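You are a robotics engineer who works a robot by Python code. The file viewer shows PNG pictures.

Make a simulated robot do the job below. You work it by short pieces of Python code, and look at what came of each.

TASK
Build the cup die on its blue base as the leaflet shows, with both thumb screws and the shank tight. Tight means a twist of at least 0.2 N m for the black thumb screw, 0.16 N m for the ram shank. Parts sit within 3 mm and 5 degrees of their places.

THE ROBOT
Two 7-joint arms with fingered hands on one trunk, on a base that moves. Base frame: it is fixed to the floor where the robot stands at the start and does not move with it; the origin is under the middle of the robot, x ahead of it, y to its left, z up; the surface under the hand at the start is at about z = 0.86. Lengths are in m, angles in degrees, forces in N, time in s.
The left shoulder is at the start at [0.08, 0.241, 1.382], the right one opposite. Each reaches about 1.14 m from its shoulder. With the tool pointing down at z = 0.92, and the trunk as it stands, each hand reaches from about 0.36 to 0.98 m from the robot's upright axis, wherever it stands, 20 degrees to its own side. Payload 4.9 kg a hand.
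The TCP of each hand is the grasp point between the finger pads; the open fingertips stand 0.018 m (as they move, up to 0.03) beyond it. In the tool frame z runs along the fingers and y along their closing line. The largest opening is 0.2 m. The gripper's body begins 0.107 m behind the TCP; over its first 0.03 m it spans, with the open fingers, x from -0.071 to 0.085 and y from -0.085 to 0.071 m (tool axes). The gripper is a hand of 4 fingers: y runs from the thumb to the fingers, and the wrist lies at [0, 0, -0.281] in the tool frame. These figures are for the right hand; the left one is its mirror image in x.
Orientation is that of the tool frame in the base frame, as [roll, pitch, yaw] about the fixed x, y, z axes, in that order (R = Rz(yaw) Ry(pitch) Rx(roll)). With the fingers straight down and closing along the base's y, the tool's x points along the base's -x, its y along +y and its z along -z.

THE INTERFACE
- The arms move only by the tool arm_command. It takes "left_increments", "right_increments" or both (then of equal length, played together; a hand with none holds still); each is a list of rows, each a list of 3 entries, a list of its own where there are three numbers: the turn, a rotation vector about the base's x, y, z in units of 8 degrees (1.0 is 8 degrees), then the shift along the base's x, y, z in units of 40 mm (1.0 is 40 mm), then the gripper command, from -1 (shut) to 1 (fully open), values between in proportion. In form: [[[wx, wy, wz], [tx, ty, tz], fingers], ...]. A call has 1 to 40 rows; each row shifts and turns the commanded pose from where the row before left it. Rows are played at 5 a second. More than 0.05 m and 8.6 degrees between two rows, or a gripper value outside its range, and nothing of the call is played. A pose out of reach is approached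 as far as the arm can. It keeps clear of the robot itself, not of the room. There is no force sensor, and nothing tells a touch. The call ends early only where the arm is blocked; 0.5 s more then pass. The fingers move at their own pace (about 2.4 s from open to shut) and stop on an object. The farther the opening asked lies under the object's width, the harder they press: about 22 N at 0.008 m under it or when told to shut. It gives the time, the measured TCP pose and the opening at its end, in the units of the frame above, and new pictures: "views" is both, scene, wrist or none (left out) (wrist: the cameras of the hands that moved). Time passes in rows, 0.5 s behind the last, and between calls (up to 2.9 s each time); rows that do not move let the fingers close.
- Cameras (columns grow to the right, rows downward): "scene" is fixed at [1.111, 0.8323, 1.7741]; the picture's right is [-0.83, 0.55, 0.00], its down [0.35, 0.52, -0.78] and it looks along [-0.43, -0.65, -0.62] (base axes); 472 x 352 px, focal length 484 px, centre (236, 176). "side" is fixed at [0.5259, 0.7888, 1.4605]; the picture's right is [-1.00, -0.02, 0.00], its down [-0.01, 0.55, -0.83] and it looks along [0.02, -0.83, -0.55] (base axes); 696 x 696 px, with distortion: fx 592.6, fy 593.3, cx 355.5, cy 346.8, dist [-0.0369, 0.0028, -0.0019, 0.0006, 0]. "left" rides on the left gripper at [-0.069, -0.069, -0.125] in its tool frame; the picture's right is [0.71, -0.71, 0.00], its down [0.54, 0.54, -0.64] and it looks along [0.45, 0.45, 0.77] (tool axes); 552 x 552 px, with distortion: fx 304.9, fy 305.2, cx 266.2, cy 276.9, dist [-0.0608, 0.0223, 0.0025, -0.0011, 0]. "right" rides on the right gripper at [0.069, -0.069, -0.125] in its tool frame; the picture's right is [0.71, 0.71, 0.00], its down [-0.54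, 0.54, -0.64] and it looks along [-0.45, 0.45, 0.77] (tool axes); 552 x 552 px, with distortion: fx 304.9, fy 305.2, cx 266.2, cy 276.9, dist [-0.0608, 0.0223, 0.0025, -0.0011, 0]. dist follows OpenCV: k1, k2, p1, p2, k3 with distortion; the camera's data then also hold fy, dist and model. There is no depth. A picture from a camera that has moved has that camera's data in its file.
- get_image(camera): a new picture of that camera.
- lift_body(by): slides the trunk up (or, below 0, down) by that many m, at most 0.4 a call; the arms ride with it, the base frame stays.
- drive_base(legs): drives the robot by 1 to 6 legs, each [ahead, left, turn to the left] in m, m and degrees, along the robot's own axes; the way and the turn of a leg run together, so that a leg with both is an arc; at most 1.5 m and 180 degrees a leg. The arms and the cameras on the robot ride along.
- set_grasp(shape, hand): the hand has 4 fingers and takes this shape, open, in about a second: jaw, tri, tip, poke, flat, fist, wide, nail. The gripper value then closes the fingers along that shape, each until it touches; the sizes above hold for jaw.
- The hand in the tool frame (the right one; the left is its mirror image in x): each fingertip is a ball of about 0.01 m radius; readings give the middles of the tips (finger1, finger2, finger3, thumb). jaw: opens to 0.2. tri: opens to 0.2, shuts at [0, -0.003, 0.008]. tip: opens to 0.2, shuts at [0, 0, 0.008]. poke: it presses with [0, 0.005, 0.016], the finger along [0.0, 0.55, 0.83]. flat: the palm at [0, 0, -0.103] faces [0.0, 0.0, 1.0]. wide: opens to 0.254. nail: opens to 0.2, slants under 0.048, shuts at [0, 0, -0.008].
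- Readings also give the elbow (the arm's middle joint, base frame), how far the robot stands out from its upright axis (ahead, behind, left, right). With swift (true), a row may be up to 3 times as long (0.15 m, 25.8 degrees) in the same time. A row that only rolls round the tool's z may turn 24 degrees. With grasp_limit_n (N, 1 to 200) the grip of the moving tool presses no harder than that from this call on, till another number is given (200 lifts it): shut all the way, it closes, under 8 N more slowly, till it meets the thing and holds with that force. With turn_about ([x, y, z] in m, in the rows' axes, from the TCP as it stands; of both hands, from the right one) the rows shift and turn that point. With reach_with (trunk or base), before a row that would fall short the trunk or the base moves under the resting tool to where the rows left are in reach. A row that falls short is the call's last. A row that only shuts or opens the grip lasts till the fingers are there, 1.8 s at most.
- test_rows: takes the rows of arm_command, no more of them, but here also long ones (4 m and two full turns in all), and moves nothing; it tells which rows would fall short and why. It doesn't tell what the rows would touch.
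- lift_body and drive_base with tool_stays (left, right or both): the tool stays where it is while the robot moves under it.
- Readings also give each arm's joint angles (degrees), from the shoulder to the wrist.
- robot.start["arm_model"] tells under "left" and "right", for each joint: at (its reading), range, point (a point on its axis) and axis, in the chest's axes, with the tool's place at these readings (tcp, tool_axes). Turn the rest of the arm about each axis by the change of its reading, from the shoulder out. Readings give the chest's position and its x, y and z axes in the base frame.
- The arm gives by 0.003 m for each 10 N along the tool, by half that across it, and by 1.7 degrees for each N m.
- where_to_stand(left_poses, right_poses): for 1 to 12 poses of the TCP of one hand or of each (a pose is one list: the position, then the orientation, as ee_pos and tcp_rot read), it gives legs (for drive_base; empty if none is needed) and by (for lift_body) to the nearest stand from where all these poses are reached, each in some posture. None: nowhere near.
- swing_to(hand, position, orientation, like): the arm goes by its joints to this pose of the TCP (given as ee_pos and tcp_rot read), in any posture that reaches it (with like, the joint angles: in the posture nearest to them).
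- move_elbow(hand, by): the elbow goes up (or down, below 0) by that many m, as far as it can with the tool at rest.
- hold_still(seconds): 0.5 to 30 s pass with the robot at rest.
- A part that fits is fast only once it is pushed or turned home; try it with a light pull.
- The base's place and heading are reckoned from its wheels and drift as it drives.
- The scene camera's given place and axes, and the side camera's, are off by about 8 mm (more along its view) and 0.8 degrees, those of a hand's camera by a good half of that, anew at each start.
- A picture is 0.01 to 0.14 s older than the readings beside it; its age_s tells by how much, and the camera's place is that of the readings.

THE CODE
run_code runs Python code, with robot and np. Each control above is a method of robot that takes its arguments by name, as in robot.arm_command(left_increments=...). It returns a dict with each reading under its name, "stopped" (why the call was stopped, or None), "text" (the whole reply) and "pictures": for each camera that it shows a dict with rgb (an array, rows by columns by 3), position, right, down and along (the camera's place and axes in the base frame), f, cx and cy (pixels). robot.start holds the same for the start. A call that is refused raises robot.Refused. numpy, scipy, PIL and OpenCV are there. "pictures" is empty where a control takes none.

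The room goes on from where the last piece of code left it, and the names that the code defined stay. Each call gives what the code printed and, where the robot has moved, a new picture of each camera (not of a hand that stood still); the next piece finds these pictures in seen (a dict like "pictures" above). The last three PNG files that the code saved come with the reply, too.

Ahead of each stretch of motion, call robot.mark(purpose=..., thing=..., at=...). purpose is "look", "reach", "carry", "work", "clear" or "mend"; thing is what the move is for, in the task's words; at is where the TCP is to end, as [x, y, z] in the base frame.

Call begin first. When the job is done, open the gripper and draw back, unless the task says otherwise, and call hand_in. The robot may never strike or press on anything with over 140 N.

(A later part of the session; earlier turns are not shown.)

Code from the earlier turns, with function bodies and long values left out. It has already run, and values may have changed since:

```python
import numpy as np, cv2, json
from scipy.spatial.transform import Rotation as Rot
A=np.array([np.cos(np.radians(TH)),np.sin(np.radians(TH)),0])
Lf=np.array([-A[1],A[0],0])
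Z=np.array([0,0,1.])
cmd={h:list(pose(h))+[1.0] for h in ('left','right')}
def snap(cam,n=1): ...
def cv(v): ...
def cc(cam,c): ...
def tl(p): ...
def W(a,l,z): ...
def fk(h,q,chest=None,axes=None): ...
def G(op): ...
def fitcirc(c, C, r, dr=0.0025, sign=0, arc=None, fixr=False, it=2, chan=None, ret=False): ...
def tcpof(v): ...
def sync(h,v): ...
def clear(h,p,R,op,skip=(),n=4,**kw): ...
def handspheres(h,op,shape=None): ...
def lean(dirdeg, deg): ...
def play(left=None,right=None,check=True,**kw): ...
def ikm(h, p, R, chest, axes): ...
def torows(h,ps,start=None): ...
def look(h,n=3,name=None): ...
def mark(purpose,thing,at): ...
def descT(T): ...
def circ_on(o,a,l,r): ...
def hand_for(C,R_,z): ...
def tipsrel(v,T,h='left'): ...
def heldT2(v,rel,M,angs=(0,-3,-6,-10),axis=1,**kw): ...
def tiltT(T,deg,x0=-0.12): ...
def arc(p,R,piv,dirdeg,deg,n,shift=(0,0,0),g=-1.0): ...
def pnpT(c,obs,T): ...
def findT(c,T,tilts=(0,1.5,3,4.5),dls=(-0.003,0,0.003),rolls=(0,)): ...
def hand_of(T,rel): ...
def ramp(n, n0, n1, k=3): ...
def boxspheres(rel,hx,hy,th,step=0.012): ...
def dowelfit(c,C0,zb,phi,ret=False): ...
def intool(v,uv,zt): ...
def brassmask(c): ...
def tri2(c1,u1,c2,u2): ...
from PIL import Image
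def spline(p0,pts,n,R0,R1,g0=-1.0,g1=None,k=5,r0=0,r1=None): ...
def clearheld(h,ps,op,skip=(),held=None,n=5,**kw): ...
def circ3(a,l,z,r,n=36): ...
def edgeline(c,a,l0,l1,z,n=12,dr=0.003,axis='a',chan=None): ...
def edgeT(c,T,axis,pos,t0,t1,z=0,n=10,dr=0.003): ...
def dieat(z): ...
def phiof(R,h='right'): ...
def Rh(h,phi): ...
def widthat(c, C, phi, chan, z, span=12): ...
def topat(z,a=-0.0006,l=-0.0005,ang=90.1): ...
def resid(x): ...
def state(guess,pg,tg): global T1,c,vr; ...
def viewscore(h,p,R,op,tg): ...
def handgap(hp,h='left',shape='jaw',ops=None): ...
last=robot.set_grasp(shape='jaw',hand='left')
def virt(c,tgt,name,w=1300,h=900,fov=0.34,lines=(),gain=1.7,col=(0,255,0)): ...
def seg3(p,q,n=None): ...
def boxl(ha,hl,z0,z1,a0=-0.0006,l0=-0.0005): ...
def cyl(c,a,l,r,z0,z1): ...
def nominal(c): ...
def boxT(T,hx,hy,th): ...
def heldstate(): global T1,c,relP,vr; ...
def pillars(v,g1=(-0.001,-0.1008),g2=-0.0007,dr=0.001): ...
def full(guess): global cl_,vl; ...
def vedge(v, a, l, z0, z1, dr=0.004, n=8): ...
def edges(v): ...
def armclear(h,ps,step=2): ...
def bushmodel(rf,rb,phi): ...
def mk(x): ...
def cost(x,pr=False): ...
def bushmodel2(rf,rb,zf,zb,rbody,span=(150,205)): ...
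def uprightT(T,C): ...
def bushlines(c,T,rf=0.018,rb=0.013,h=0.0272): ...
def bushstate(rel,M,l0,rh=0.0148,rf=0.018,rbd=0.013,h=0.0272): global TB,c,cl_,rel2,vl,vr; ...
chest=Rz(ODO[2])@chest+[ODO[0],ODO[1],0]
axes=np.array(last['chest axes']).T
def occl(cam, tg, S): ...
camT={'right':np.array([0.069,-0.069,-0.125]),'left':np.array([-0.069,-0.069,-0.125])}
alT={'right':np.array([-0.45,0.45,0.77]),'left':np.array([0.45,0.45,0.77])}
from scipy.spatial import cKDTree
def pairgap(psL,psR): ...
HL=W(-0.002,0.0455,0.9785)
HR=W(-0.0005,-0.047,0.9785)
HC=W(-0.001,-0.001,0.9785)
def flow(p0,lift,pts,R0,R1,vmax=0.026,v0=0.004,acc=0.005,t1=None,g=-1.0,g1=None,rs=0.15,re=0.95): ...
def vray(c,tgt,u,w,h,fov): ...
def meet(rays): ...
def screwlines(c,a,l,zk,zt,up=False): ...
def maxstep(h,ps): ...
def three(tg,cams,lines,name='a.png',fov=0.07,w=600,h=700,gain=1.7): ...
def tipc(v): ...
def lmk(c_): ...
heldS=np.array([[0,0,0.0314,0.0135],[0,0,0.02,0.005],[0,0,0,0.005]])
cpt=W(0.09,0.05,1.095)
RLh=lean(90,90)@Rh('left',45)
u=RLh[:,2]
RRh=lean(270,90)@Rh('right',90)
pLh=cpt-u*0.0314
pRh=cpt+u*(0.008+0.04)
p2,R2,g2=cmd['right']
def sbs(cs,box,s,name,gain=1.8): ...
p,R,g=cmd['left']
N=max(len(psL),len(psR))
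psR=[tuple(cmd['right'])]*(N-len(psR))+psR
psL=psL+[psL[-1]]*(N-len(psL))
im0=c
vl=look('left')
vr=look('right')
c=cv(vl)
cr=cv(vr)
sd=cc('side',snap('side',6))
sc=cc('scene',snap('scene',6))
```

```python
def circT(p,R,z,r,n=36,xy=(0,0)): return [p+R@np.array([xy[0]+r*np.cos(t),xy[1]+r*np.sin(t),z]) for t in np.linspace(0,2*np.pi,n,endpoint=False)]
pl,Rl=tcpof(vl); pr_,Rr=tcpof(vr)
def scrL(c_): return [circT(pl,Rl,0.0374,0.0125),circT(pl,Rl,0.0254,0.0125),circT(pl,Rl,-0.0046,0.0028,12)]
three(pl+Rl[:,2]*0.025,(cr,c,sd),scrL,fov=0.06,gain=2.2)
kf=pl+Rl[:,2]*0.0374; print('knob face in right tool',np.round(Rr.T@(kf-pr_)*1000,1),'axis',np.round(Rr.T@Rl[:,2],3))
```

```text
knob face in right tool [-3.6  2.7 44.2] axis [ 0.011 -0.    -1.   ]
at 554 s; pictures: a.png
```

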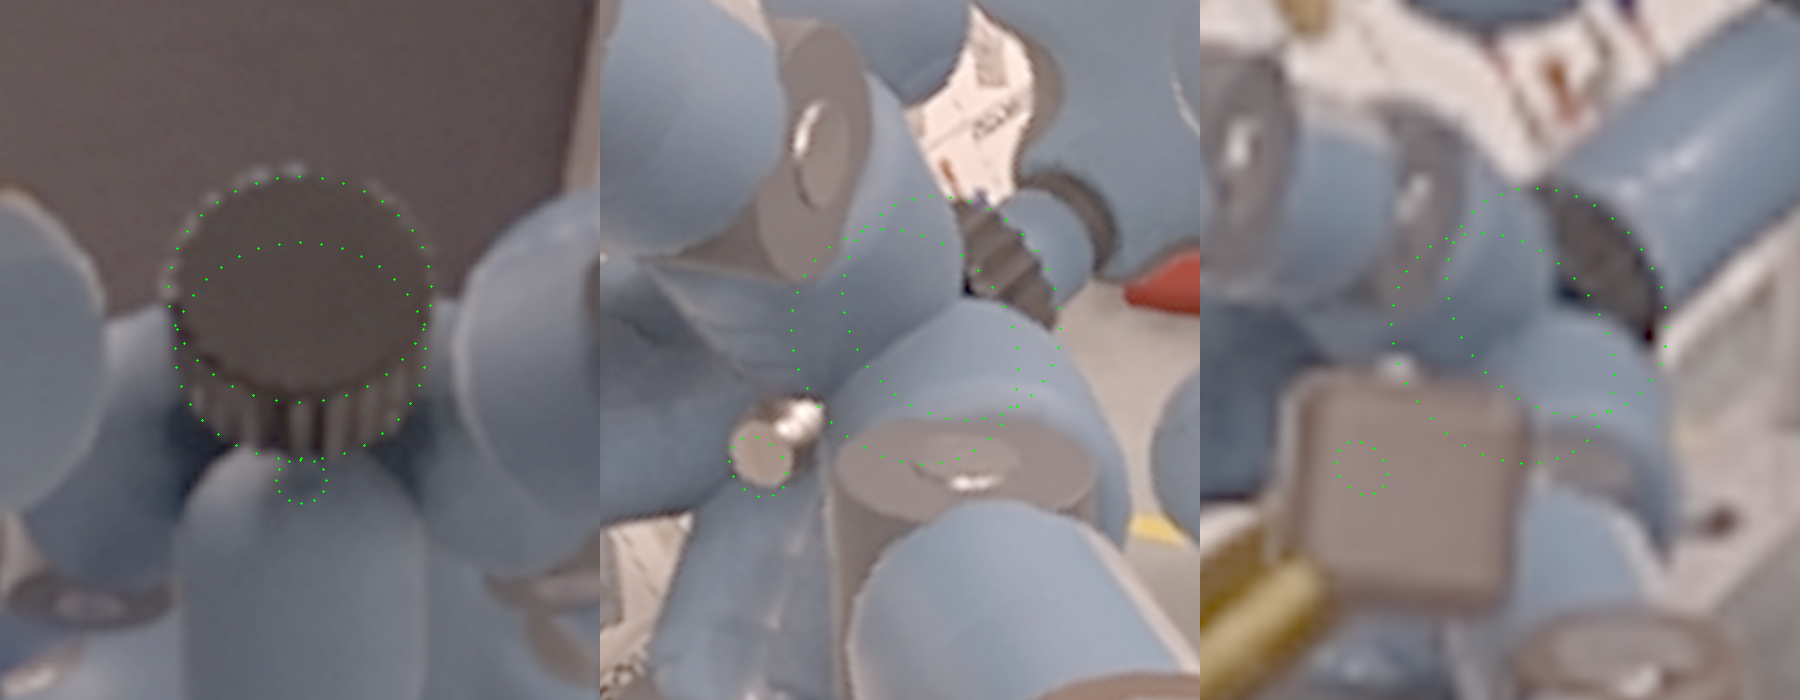

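```python
p2,R2,g2=cmd['right']
d=Rr@np.array([-0.0041,0.0031,0.0428]); dl=Rr@np.array([-0.0041,0.0031,0])
ps=[(p2+dl*w1+(d-dl)*w2,R2,g2+(G(0.036)-g2)*w1) for w1,w2 in ((0.3,0.1),(0.7,0.3),(1,0.55),(1,0.78),(1,0.93),(1,1))]
print(handgap(ps,h='right',ops=0.003))
mark('mend','black thumb screw',p2+d)
play(right=ps,quiet=True)
vl=look('left'); vr=look('right'); c=cv(vl); cr=cv(vr); pl,Rl=tcpof(vl); pr_,Rr=tcpof(vr)
kf=pl+Rl[:,2]*0.0374; print('knob face in right tool',np.round(Rr.T@(kf-pr_)*1000,1),'axis',np.round(Rr.T@Rl[:,2],3), last['right_fingertips'])
sd=cc('side',snap('side',6))
three(pl+Rl[:,2]*0.025,(cr,c,sd),lambda c_:[circT(pr_,Rr,0.001,0.0125),circT(pr_,Rr,0.013,0.0125)],fov=0.07,gain=2.2)
```

```text
5.5
L235 err mm [0.5 2.1 1.2] rot [ 0.18 -0.09 -0.14]
R236 err mm [-0.5  0.1 -1.9] rot [-0.05  0.46  0.26]
knob face in right tool [ 1.1 -1.7  1.2] axis [ 0.01 -0.   -1.  ] [[0.0283, 0.0003, 0.0082], [0.0008, 0.0273, 0.0086], [-0.0278, 0.0004, 0.0079], [0.0003, -0.0281, 0.0081]]
at 555 s; pictures: scene, right, side, a.png
```

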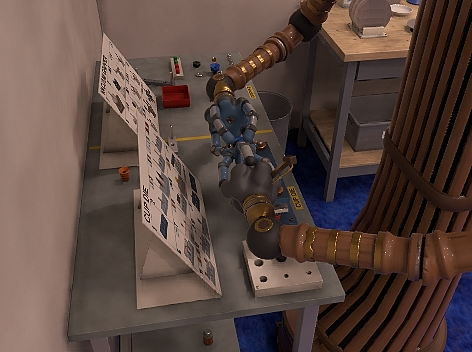

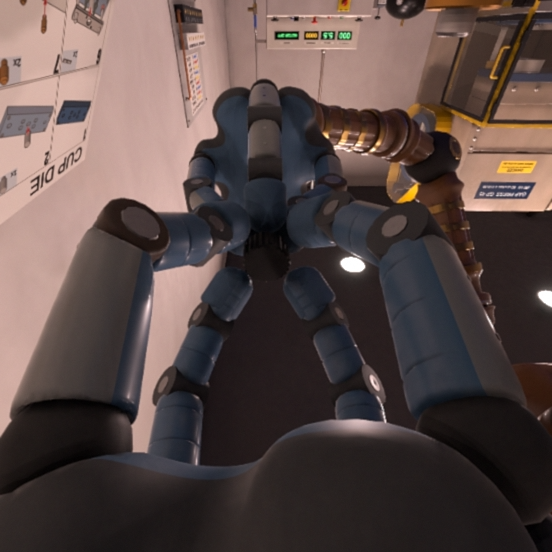

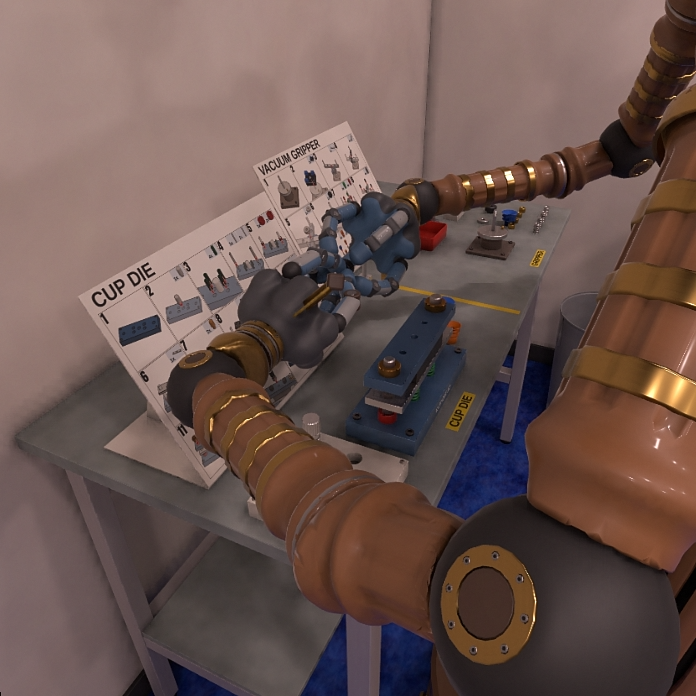

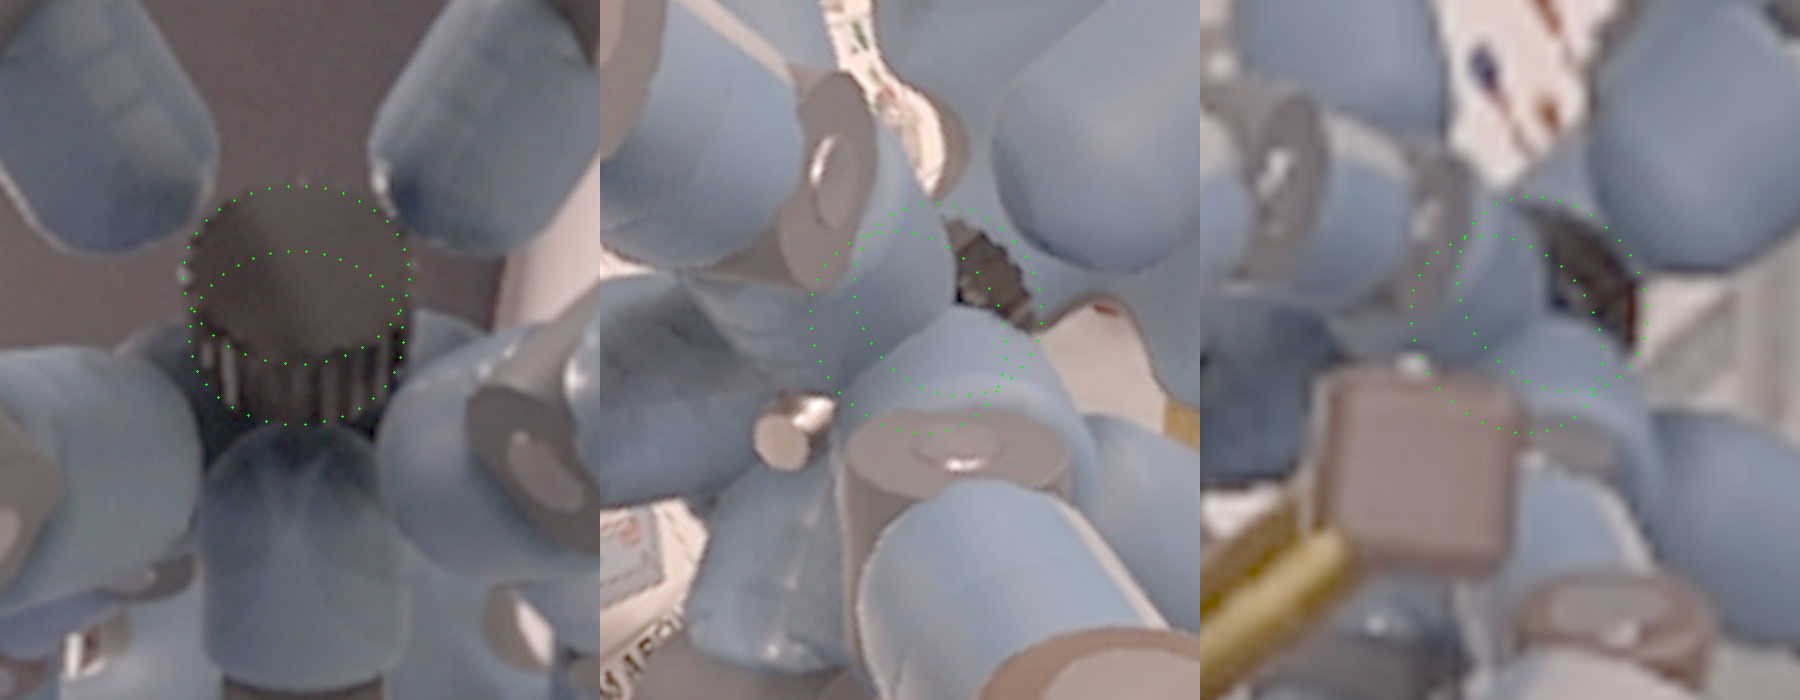

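```python
p2,R2,g2=cmd['right']
p3=p2+Rr@np.array([0.0006,-0.0008,-0.0006])
play(right=[(p3,R2,g2),(p3,R2,-1.0),(p3,R2,-1.0)],quiet=True,grasp_limit_n=9)
vl=look('left'); vr=look('right'); c=cv(vl); cr=cv(vr); pl,Rl=tcpof(vl); pr_,Rr=tcpof(vr)
print(last['right_fingertips'],last['right_opening'],last['left_fingertips'])
sd=cc('side',snap('side',6))
three(pl+Rl[:,2]*0.025,(cr,c,sd),lambda c_:[circT(pr_,Rr,0.001,0.0125),circT(pr_,Rr,0.013,0.0125)],fov=0.07,gain=2.2)
```

```text
L237 err mm [0.4 2.  1.4] rot [ 0.16 -0.1  -0.1 ]
R238 err mm [-1.   0.2 -1.8] rot [-0.05  0.5   0.19]
[[0.0208, 0.0003, 0.0085], [-0.001, 0.019, 0.0085], [-0.0206, -0.0002, 0.0082], [-0.0003, -0.0203, 0.0076]] 0.0215 [[-0.0114, -0.0005, 0.0078], [-0.0003, 0.0112, 0.0089], [0.0101, 0.0003, 0.0076], [0.0002, -0.0101, 0.0091]]
at 558 s; pictures: scene, right, left, side, a.png
```

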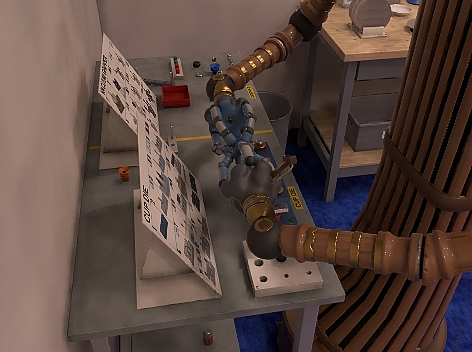

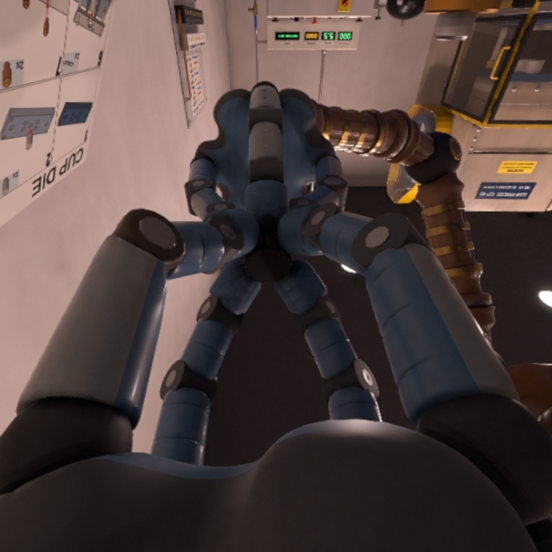

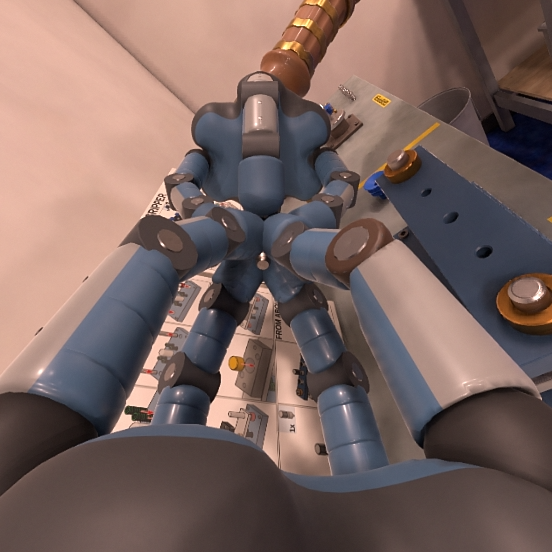

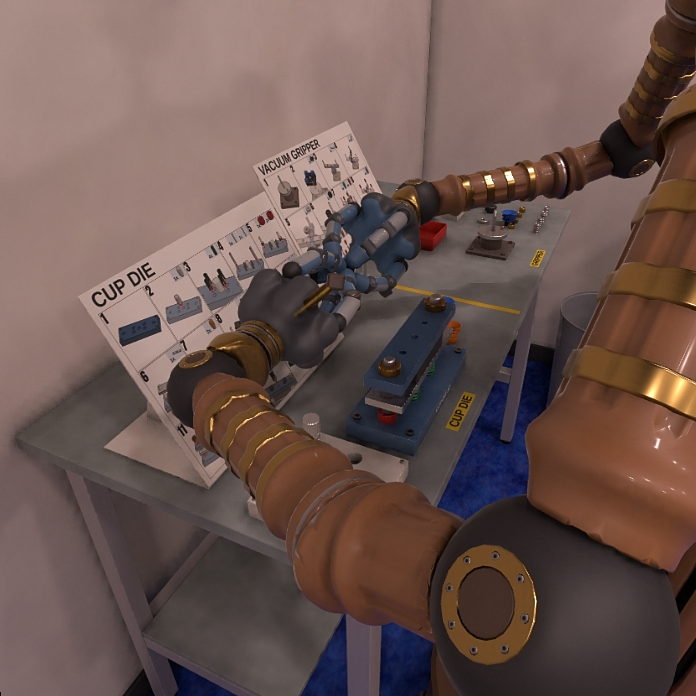

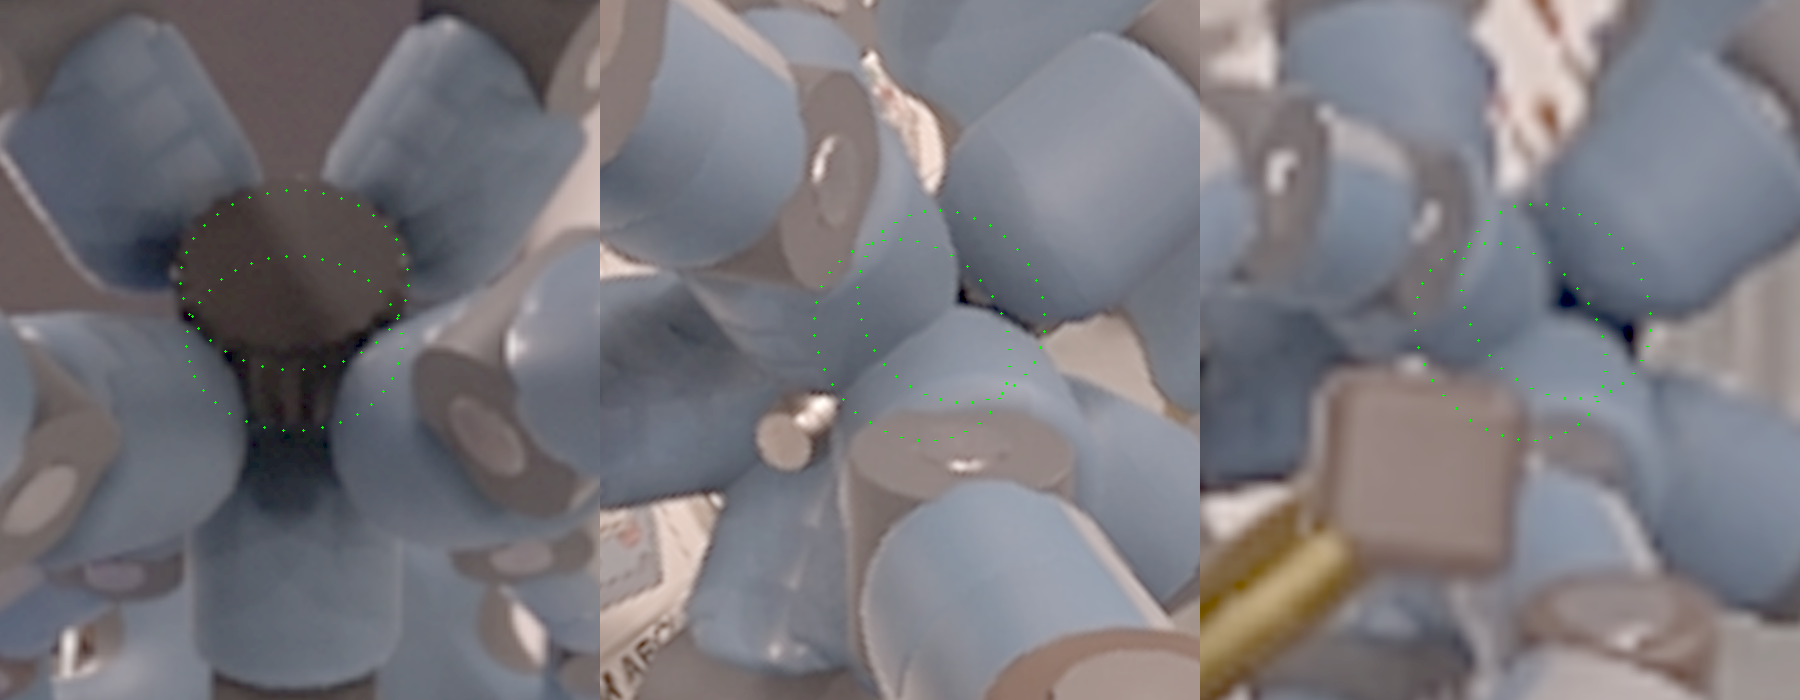

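```python
p,R,g=cmd['left']; imr0=cr; iml0=c
play(left=[(p,R,G(0.02))]*2,quiet=True)
vl=look('left'); vr=look('right'); c=cv(vl); cr=cv(vr); pl,Rl=tcpof(vl); pr_,Rr=tcpof(vr)
print(last['right_fingertips'],last['right_opening'],last['left_fingertips'])
def scrR(c_,z0=-0.001): return [circT(pr_,Rr,z0,0.0125),circT(pr_,Rr,z0+0.012,0.0125),circT(pr_,Rr,z0+0.042,0.0028,12)]
three(pl+Rl[:,2]*0.02,(cr,c),scrR,fov=0.07,gain=2.2)
sbs((imr0,cr),(230,205,305,295),8,'b.png',gain=3)
```

```text
L239 err mm [0.5 2.  1.1] rot [ 0.22 -0.1  -0.19]
R240 err mm [-1.2 -0.2 -1.2] rot [-0.    0.46  0.3 ]
[[0.0209, -0.0005, 0.0082], [-0.001, 0.019, 0.0085], [-0.0206, -0.0002, 0.0082], [-0.0003, -0.0203, 0.0076]] 0.0223 [[-0.0206, -0.0001, 0.0074], [-0.0005, 0.0192, 0.0087], [0.0202, -0.0013, 0.0075], [0.0005, -0.0197, 0.0085]]
at 559 s; pictures: scene, left, side, a.png, b.png
```

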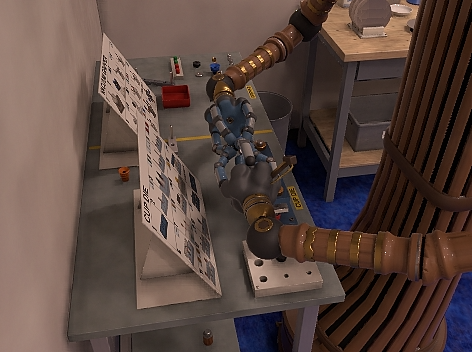

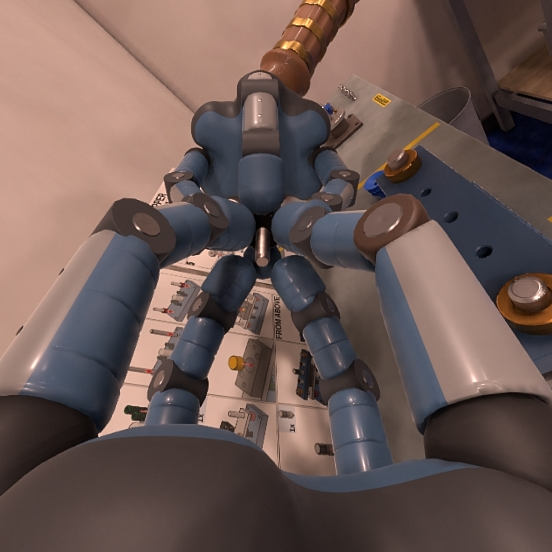

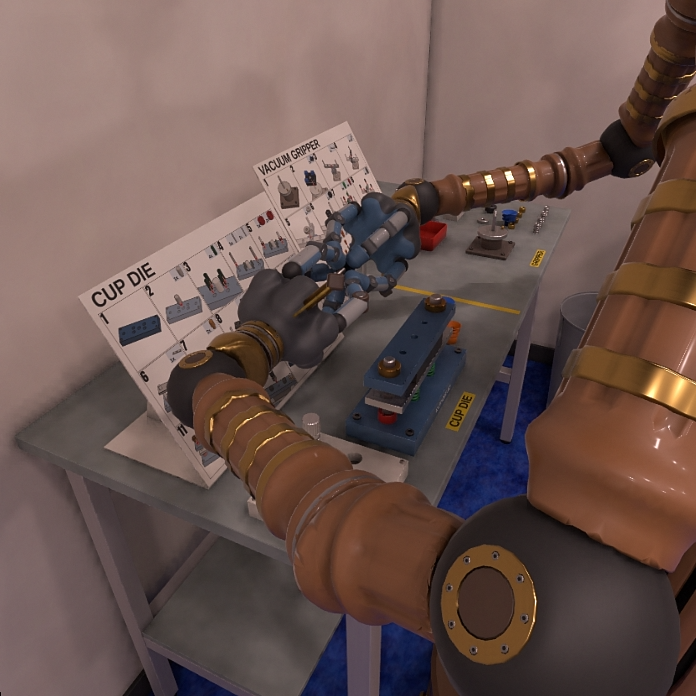

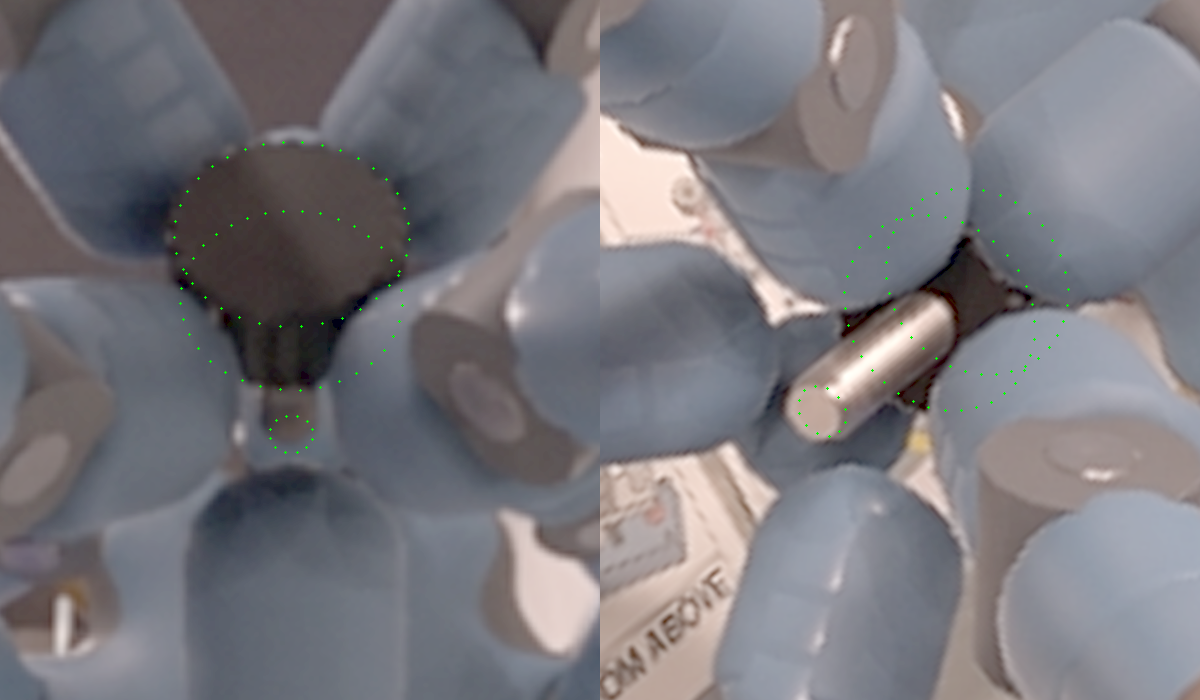

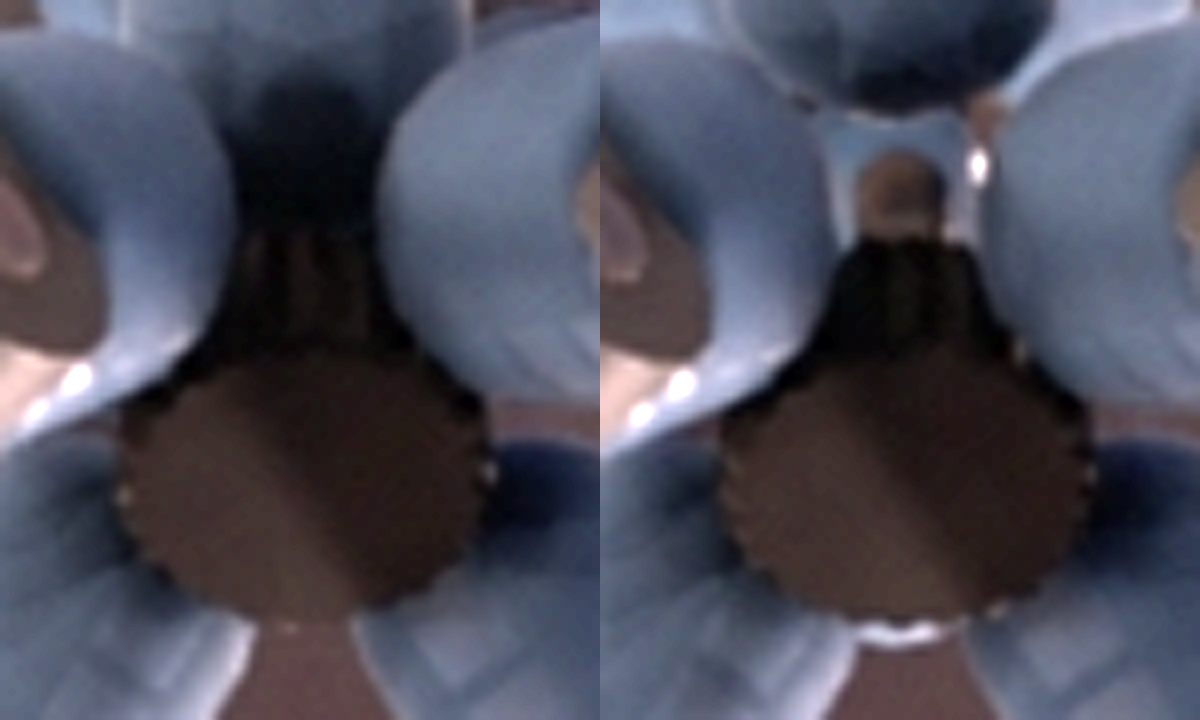

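```python
Ssw=[]
for ph in range(0,360,15):
    for op,z in ((0.025,0.998),(0.045,1.005),(0.03,1.04)):
        S=handspheres('right',op); Ssw.append(np.c_[S[:,:3]@Rh('right',ph).T+W(0,-0.047,z),S[:,3]])
Ssw=np.vstack(Ssw); KT=cKDTree(Ssw[:,:3])
TG=[W(0,-0.047,z) for z in (0.98,1.0,1.02)]
obsB=np.array([[*W(-0.002,0.0995,z),0.016 if z<0.99 else 0.009] for z in (0.98,0.985,0.992)])
ang=lambda R1,R2: np.degrees(np.linalg.norm(Rot.from_matrix(R1@R2.T).as_rotvec()))
rng=np.random.default_rng(2); cand=[]; pnow,Rnow,_=cmd['left']
for it in range(25000):
    a=rng.uniform(-0.16,0.14); l=rng.uniform(0.08,0.27); z=rng.uniform(0.94,1.08); ld=rng.uniform(50,150); le=rng.uniform(25,80); ph=rng.uniform(-100,100); op=0.1
    R=lean(ld,le)@Rh('left',ph); p=W(a,l,z); cam=p+R@camT['left']; 
    d=TG[0]-cam; el=np.degrees(np.arcsin(-d[2]/np.linalg.norm(d)))
    if el>12 or el<2 or np.linalg.norm(d)>0.36: continue
    if min((R@alT['left'])@(t-cam)/np.linalg.norm(t-cam) for t in TG)<np.cos(np.radians(36)): continue
    S=handspheres('left',op); Sw=np.c_[S[:,:3]@R.T+p,S[:,3]]
    if min(occl(cam,t,np.vstack([Sw,obsB])) for t in TG)<0.012: continue
    dd,ii=KT.query(Sw[:,:3],k=12); gap=(dd-Ssw[ii,3]-Sw[:,3:4]).min()
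    if gap<0.018: continue
    if clear('left',p,R,op)[0][0]<15: continue
    az=np.degrees(np.arctan2(d@Lf,d@A))
    q,e,m=ikm('left',p,R,chest,axes)
    if e>1 or m<3: continue
    cost_=ang(Rnow,R)+min(ang(R,Rh('left',k))+0.5*abs(112-k) for k in (-45,45,135))+300*(np.linalg.norm(p-pnow)+np.linalg.norm(p-W(0.02,0.244,0.94)))
    cand.append((cost_,np.linalg.norm(d),a,l,z,ld,le,ph,el,az,gap,m,q))
cand.sort(key=lambda x:x[0])
np.set_printoptions(linewidth=200)
for x in cand[:20]: print(np.round(x[:-1],3),np.round(x[-1]))
print(len(cand))
```

```text
[267.957   0.353   0.033   0.156   1.04   80.96   73.562 -24.287  11.626 -83.342   0.064  23.91 ] [  83.   56. -121.  102.  128.  -64.  -71.]
[293.311   0.342  -0.057   0.129   1.022  96.498  61.089 -19.006  11.044 -61.68    0.044   4.347] [ 103.   60. -138.  126.   98.  -43.  -58.]
[298.393   0.316   0.003   0.126   0.983  88.477  45.111 -37.954   9.052 -76.727   0.034  20.266] [  85.   57. -127.  121.   81.  -52.  -51.]
[304.398   0.359  -0.084   0.145   0.987  99.419  47.362 -20.457   8.932 -58.      0.062   4.085] [ 103.   62. -142.  132.   71.  -43.  -39.]
[ 306.839    0.341    0.077    0.122    1.063   57.265   79.59   -57.941   10.931 -102.714    0.036   26.611] [  58.   52. -104.   81.  132.  -88.  -86.]
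[309.306   0.341  -0.014   0.133   1.024  77.963  57.468 -47.517  10.765 -79.166   0.033  22.455] [  83.   61. -125.  116.  107.  -56.  -74.]
[311.86    0.345  -0.026   0.149   0.998 108.968  39.114 -43.413  10.174 -70.031   0.036  10.782] [  94.   61. -136.  135.   53.  -47.  -42.]
[317.641   0.345  -0.08    0.114   1.045  86.339  69.989 -29.085  11.5   -61.949   0.027  10.05 ] [  96.   61. -137.  121.  117.  -48.  -75.]
[ 317.779    0.349    0.047    0.135    1.015   56.98    50.407  -75.735   10.477 -100.423    0.037   34.391] [  62.   62. -113.  102.  109.  -71.  -89.]
[ 318.943    0.353    0.102    0.132    0.975   52.08    50.337  -70.128    5.66  -109.304    0.07    38.329] [  52.   60. -109.   87.  112.  -76.  -89.]
[323.096   0.35   -0.045   0.142   1.045  87.103  75.446 -41.55    6.093 -70.876   0.045  12.837] [  94.   60. -134.  113.  129.  -53.  -99.]
[325.645   0.359  -0.03    0.147   1.028  84.553  48.407 -60.929  11.443 -78.341   0.044  19.037] [  88.   63. -127.  126.   90.  -53.  -77.]
[ 325.985    0.337    0.091    0.119    1.026   59.032   74.514  -71.81     3.068 -107.039    0.05    30.545] [  56.   53. -105.   79.  129.  -84. -104.]
[ 326.191    0.323    0.099    0.111    1.074   70.076   79.296  -64.622    8.841 -104.557    0.038   31.194] [  65.   52. -106.   88.  133.  -76. -101.]
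[ 326.249    0.349    0.094    0.133    1.07    71.044   72.447  -67.719    9.493 -103.207    0.047   36.768] [  68.   54. -107.   93.  127.  -74. -102.]
[ 326.528    0.338    0.132    0.122    1.041   75.952   71.655  -57.927    6.06  -106.842    0.066   36.079] [  64.   53. -107.   88.  128.  -70.  -98.]
[ 328.198    0.358    0.071    0.138    1.025   57.344   58.77   -81.908    7.454 -105.674    0.052   37.758] [  61.   58. -109.   93.  117.  -77. -103.]
[ 330.102    0.34     0.062    0.131    1.058   68.393   72.657  -73.777    7.07  -100.012    0.034   36.196] [  70.   54. -111.   95.  127.  -74. -107.]
[ 331.114    0.335    0.071    0.118    1.065   62.971   70.8    -78.216    9.404 -104.296    0.024   37.199] [  64.   55. -107.   93.  126.  -78. -105.]
[332.817   0.35   -0.142   0.093   0.988  73.693  69.416 -23.206   6.738 -54.643   0.055   5.214] [  92.   58. -142.  116.  114.  -53.  -64.]
43
at 559 s; pictures: none, as the robot has not moved
```

```python
pLo=W(0.005,0.15,1.0); RLo=lean(87,52)@Rh('left',-34)
S=handspheres('left',0.1); Sw=np.c_[S[:,:3]@RLo.T+pLo,S[:,3]]; cam=pLo+RLo@camT['left']; d=TG[0]-cam
print(tl(cam),np.linalg.norm(d),np.degrees(np.arcsin(-d[2]/np.linalg.norm(d))),[round(occl(cam,t,np.vstack([Sw,obsB]))*1000) for t in TG],[round(np.degrees(np.arccos((RLo@alT['left'])@(t-cam)/np.linalg.norm(t-cam)))) for t in TG],clear('left',pLo,RLo,0.1),np.round(ikm('left',pLo,RLo,chest,axes)[0]))
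sync('left',vl); sync('right',vr)
p,R,g=cmd['left']; p2,R2,g2=cmd['right']
heldR=np.array([[0,0,0.005,0.0135]]+[[0,0,z,0.0045] for z in np.arange(0.014,0.039,0.004)])
back=[(p-R[:,2]*d_,R,G(0.03)) for d_ in (0.005,0.015,0.028)]
psL=back+flow(back[-1][0],0,[W(0.07,0.16,1.085),W(0.025,0.175,1.04),pLo],R,RLo,vmax=0.0115,v0=0.013,acc=0.003,g=G(0.03),g1=G(0.1),rs=0.0,re=0.95)
R1=Rh('right',218); pend=HR+Z*0.052
psR=[(p2,R2,g2)]*2+flow(p2,0,[W(0.08,-0.005,1.097),W(0.04,-0.042,1.085),W(0.005,-0.047,1.055),pend],R2,R1,vmax=0.0075,v0=0.002,acc=0.002,rs=0.02,re=0.93)
print(len(psL),maxstep('left',psL),clearheld('left',psL,0.1)); print(len(psR),maxstep('right',psR),clearheld('right',psR,0.022,held=heldR))
N=max(len(psL),len(psR)); psL+= [psL[-1]]*(N-len(psL)); psR+=[psR[-1]]*(N-len(psR))
print(pairgap(psL,psR))
print(robot.test_rows(left_increments=torows('left',psL),right_increments=torows('right',psR))['text'])
print([np.round(ikm('right',x[0],x[1],chest,axes)[0]).tolist() for x in psR[::4]])
```

```text
[-0.0718  0.2836  1.0374] 0.34316624346213975 9.621099223738966 [4, 6, 8] [19, 20, 21] [(28.1, 'topp'), (34.2, 'pL'), (41.1, 'B2s'), (47.0, 'k2')] [  87.   59. -126.  118.   96.  -52.  -59.]
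19 (np.float64(13.0), np.float64(7.3)) [(28.1, 'topp'), (34.2, 'pL'), (41.1, 'B2s'), (47.0, 'k2'), (47.4, 'shank')]
28 (np.float64(7.4), np.float64(8.1)) [(9.2, 'topp'), (23.0, 'pR'), (26.1, 'B1s'), (29.3, 'die'), (54.5, 'strip')]
[11, 20, 34, 48, 64, 79, 93, 105, 115, 123, 129, 132, 134, 134, 133, 129, 124, 120, 118, 116, 111, 103, 96, 90, 85, 81, 78, 76]
every row is in reach
left fingertips at the last pose, as now bent (base frame): [[0.493, 0.161, 0.998], [0.51, 0.143, 1.009], [0.53, 0.149, 0.99], [0.513, 0.168, 0.979]]
right fingertips at the last pose, as now bent (base frame): [[0.446, -0.025, 1.023], [0.419, -0.031, 1.023], [0.412, -0.005, 1.023], [0.44, 0.003, 1.023]]
[[80.0, 43.0, -121.0, 105.0, 136.0, -45.0, -148.0], [78.0, 45.0, -120.0, 104.0, 136.0, -48.0, -149.0], [70.0, 52.0, -113.0, 102.0, 130.0, -59.0, -155.0], [62.0, 59.0, -107.0, 105.0, 117.0, -69.0, -162.0], [55.0, 66.0, -106.0, 114.0, 101.0, -74.0, 195.0], [48.0, 70.0, -108.0, 126.0, 80.0, -80.0, 196.0], [42.0, 70.0, -113.0, 133.0, 62.0, -86.0, 198.0]]
at 559 s; pictures: scene, side
```

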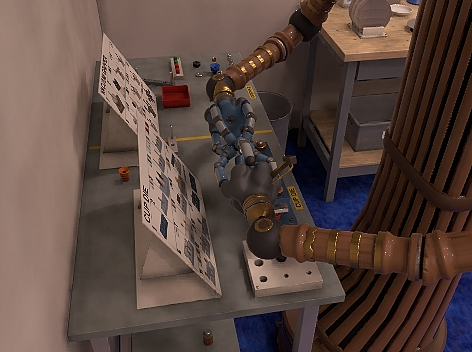

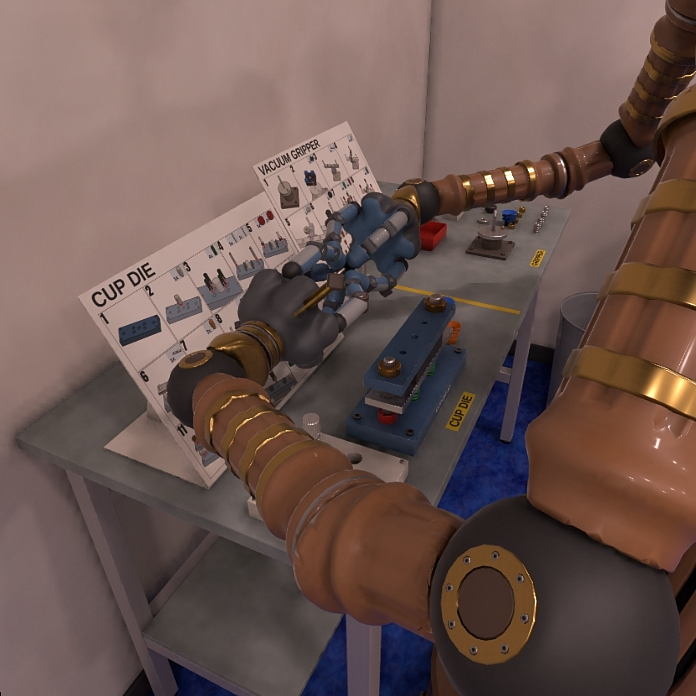

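```python
best=[]
for ph in (-22,-26,-30,-34):
  for a_ in (0.005,-0.01,-0.025):
    for op in (0.12,0.14):
      pLo=W(a_,0.15,0.997); RLo=lean(87,52)@Rh('left',ph); S=handspheres('left',op); Sw=np.c_[S[:,:3]@RLo.T+pLo,S[:,3]]; cam=pLo+RLo@camT['left']
      dd,ii=KT.query(Sw[:,:3],k=12); gap=(dd-Ssw[ii,3]-Sw[:,3:4]).min()
      best.append((min(min(round(occl(cam,t,np.vstack([Sw,obsB]))*1000) for t in TG),14),clear('left',pLo,RLo,op)[0][0],round(gap*1000),ph,a_,op))
best=[b for b in sorted(best,reverse=True) if b[1]>=15 and b[2]>=20]; print(best[:6])
_,_,_,ph,a_,op=best[0]; pLo=W(a_,0.15,0.997); RLo=lean(87,52)@Rh('left',ph)
psL=back+flow(back[-1][0],0,[W(0.07,0.16,1.085),W(0.025,0.175,1.04),pLo],R,RLo,vmax=0.0115,v0=0.013,acc=0.003,g=G(0.03),g1=G(op),rs=0.0,re=0.95)
print(len(psL),maxstep('left',psL),clearheld('left',psL,op)); assert clearheld('left',psL,op)[0][0]>10 and maxstep('left',psL)[1]<8.5
psL+= [psL[-1]]*(N-len(psL)); print(min(pairgap(psL,psR)[3:]))
mark('carry','black thumb screw',HR+Z*0.021)
imr0=cr
play(left=psL,right=psR)
vl=look('left'); vr=look('right'); c=cv(vl); cr=cv(vr); pr_,Rr=tcpof(vr); print(tl(pr_),last['right_fingertips'],last['right_opening'])
sd=cc('side',snap('side',6))
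three(HR+Z*0.02,(cr,c,sd),lambda c_:scrR(c_)+[circ3(*tl(HR),0.005,16)],fov=0.07,gain=2.0)
sbs((imr0,cr),(230,190,305,295),8,'b.png',gain=2.5)
```

```text
[(14, 32.6, 49, -30, 0.005, 0.14), (14, 32.6, 47, -30, -0.01, 0.14), (14, 31.5, 53, -30, -0.01, 0.12), (14, 31.4, 48, -34, 0.005, 0.14), (14, 31.4, 46, -34, -0.01, 0.14), (14, 30.4, 52, -34, -0.01, 0.12)]
20 (np.float64(13.0), np.float64(6.6)) [(32.6, 'tray'), (35.4, 'shank'), (39.5, 'k2'), (42.8, 'topp'), (47.3, 'pL')]
48
t 565.8 stopped None
left pos [0.5134 0.161  0.9957] err mm [-0.3 -0.8 -1.3] rot err [ 0.1  0.4 -0.1] open 0.1373 q [90.4, 55.8, -125.2, 117.7, 93.2, -56.0, -55.4]
right pos [ 0.4284 -0.016   1.0316] err mm [ 1.4 -0.8  1.1] rot err [-0.   0.1  0.2] open 0.0217 q [37.6, 74.5, -118.7, 133.2, 58.7, -81.1, -158.1]
L241 err mm [-0.4 -0.8 -0.3] rot [ 0.09  0.4  -0.1 ]
R242 err mm [1.5 0.  1. ] rot [-0.03  0.13  0.16]
[ 0.001  -0.047   1.0315] [[0.0204, 0.0018, 0.0078], [0.0005, 0.0203, 0.008], [-0.0199, 0.0018, 0.008], [0.0003, -0.0186, 0.007]] 0.0217
at 566 s; pictures: scene, right, left, side, a.png, b.png
```

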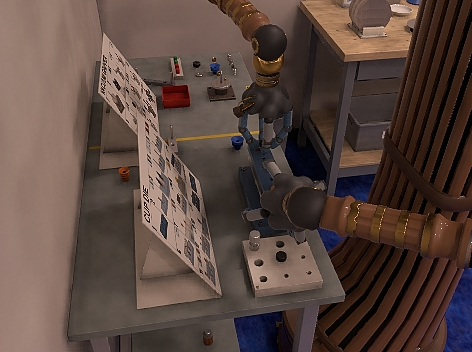

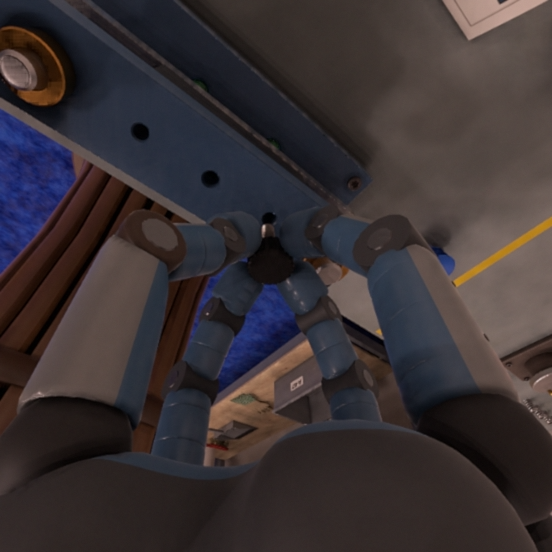

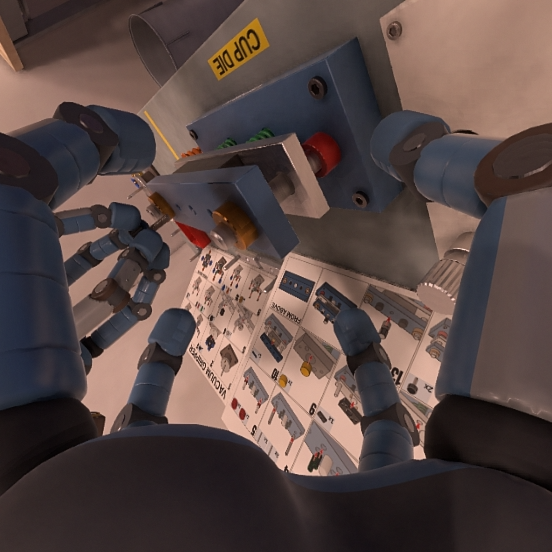

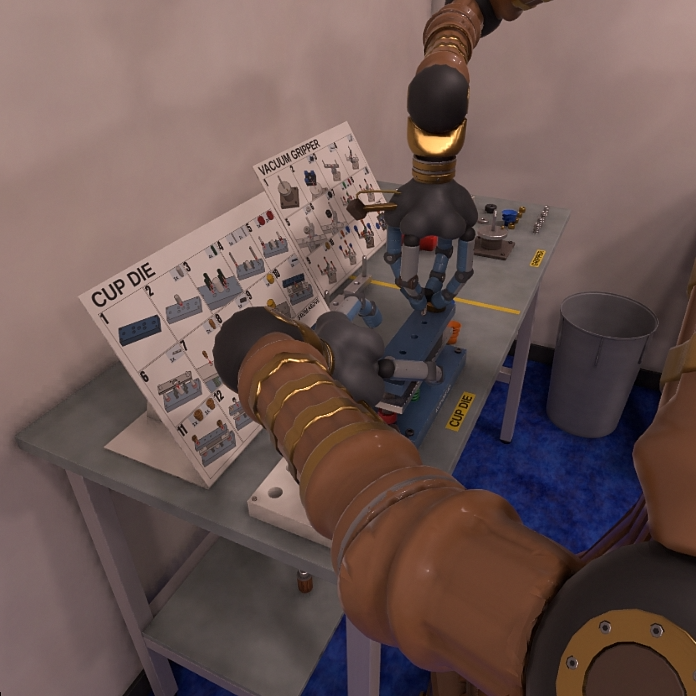

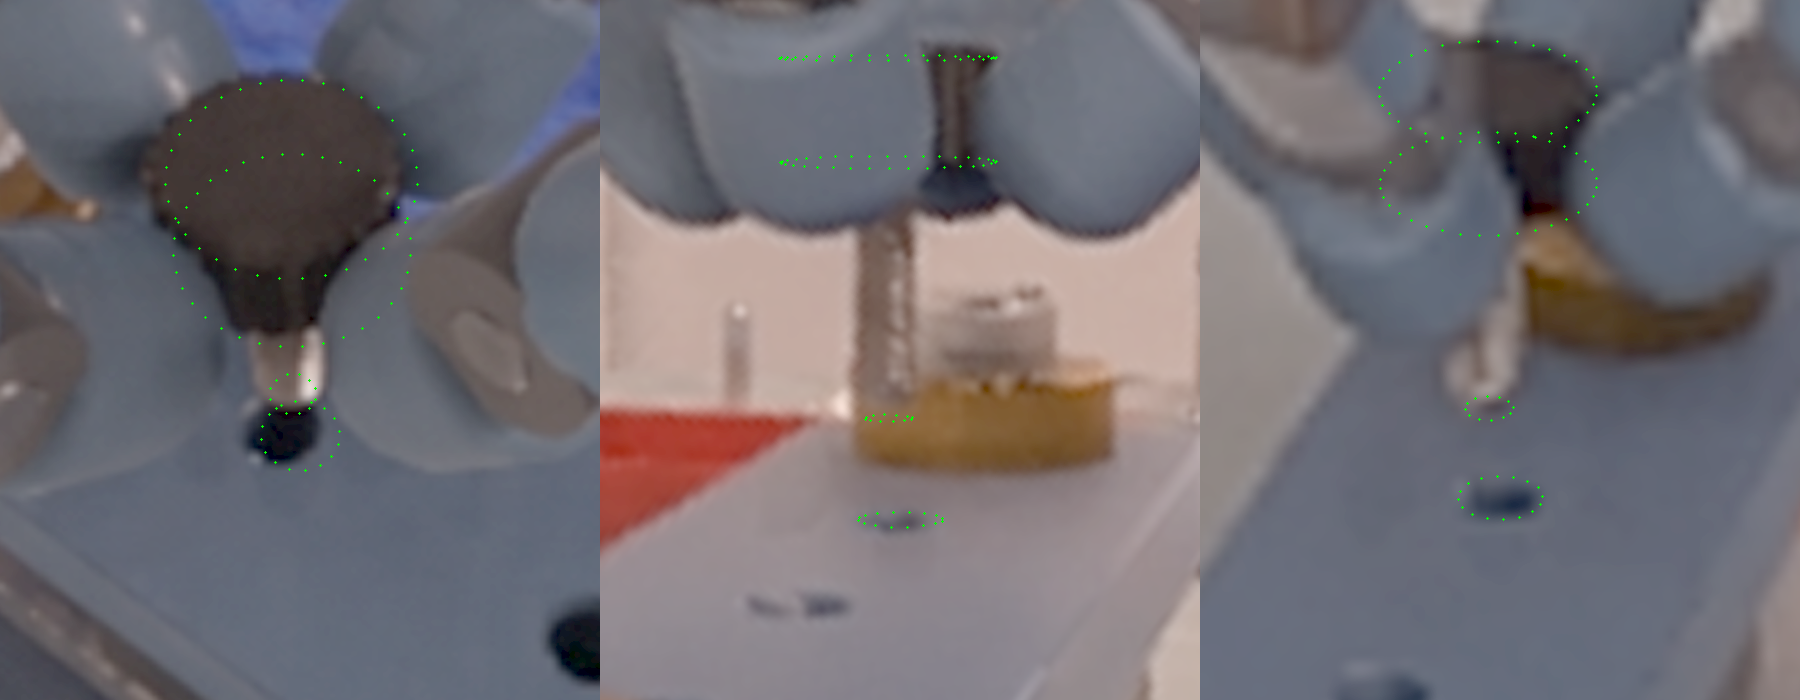

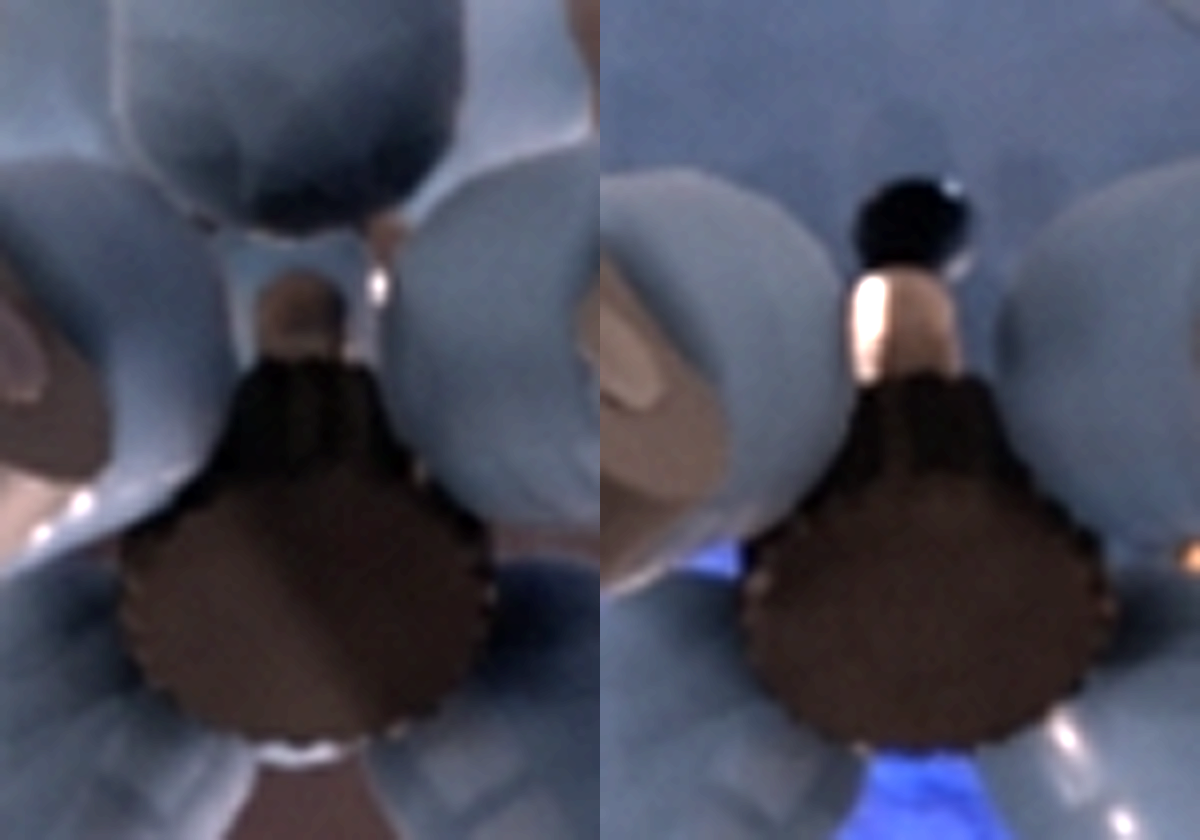

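```python
vl=look('left',8); vr=look('right',8); c=cv(vl); cr=cv(vr); sd=cc('side',snap('side',10))
three(HR+Z*0.008,(cr,c,sd),lambda c_:[],fov=0.04,w=600,h=800,gain=2.2)
for c_ in (cr,c,sd):
    d=HR-c_['position']; print('az',np.degrees(np.arctan2(d@Lf,d@A)),'el',np.degrees(np.arcsin(d[2]/np.linalg.norm(d))),np.linalg.norm(d))
for nm,H,r in (('R',HR,0.0043),('C',HC,0.0048),('L',HL,0.0043)):
    C,r,e=fitcirc(cr,H+A*0.001-Lf*0.001,r,dr=0.002,sign=1,arc=(-60,140) if nm=='R' else None,it=3); print(nm,tl(C),r,e)
```

```text
L243 err mm [-0.4 -0.8 -0.3] rot [ 0.09  0.4  -0.1 ]
R244 err mm [1.5 0.  1. ] rot [-0.03  0.13  0.16]
az -141.816166592191 el -60.28789307419333 0.2115700051773352
az -77.50066097698799 el -10.322728023561693 0.34143844607970314
az -72.17017458502501 el -30.73963094765566 0.9492878051657865
R [ 0.0003 -0.0493  0.9785] 0.004831363042383119 0.00010394085521585325
C [-0.0003 -0.0026  0.9785] 0.005620773540537843 5.134873764428694e-05
L [-0.0003  0.0444  0.9785] 0.005020582211167976 0.00016108682962781432
at 566 s; pictures: a.png
```

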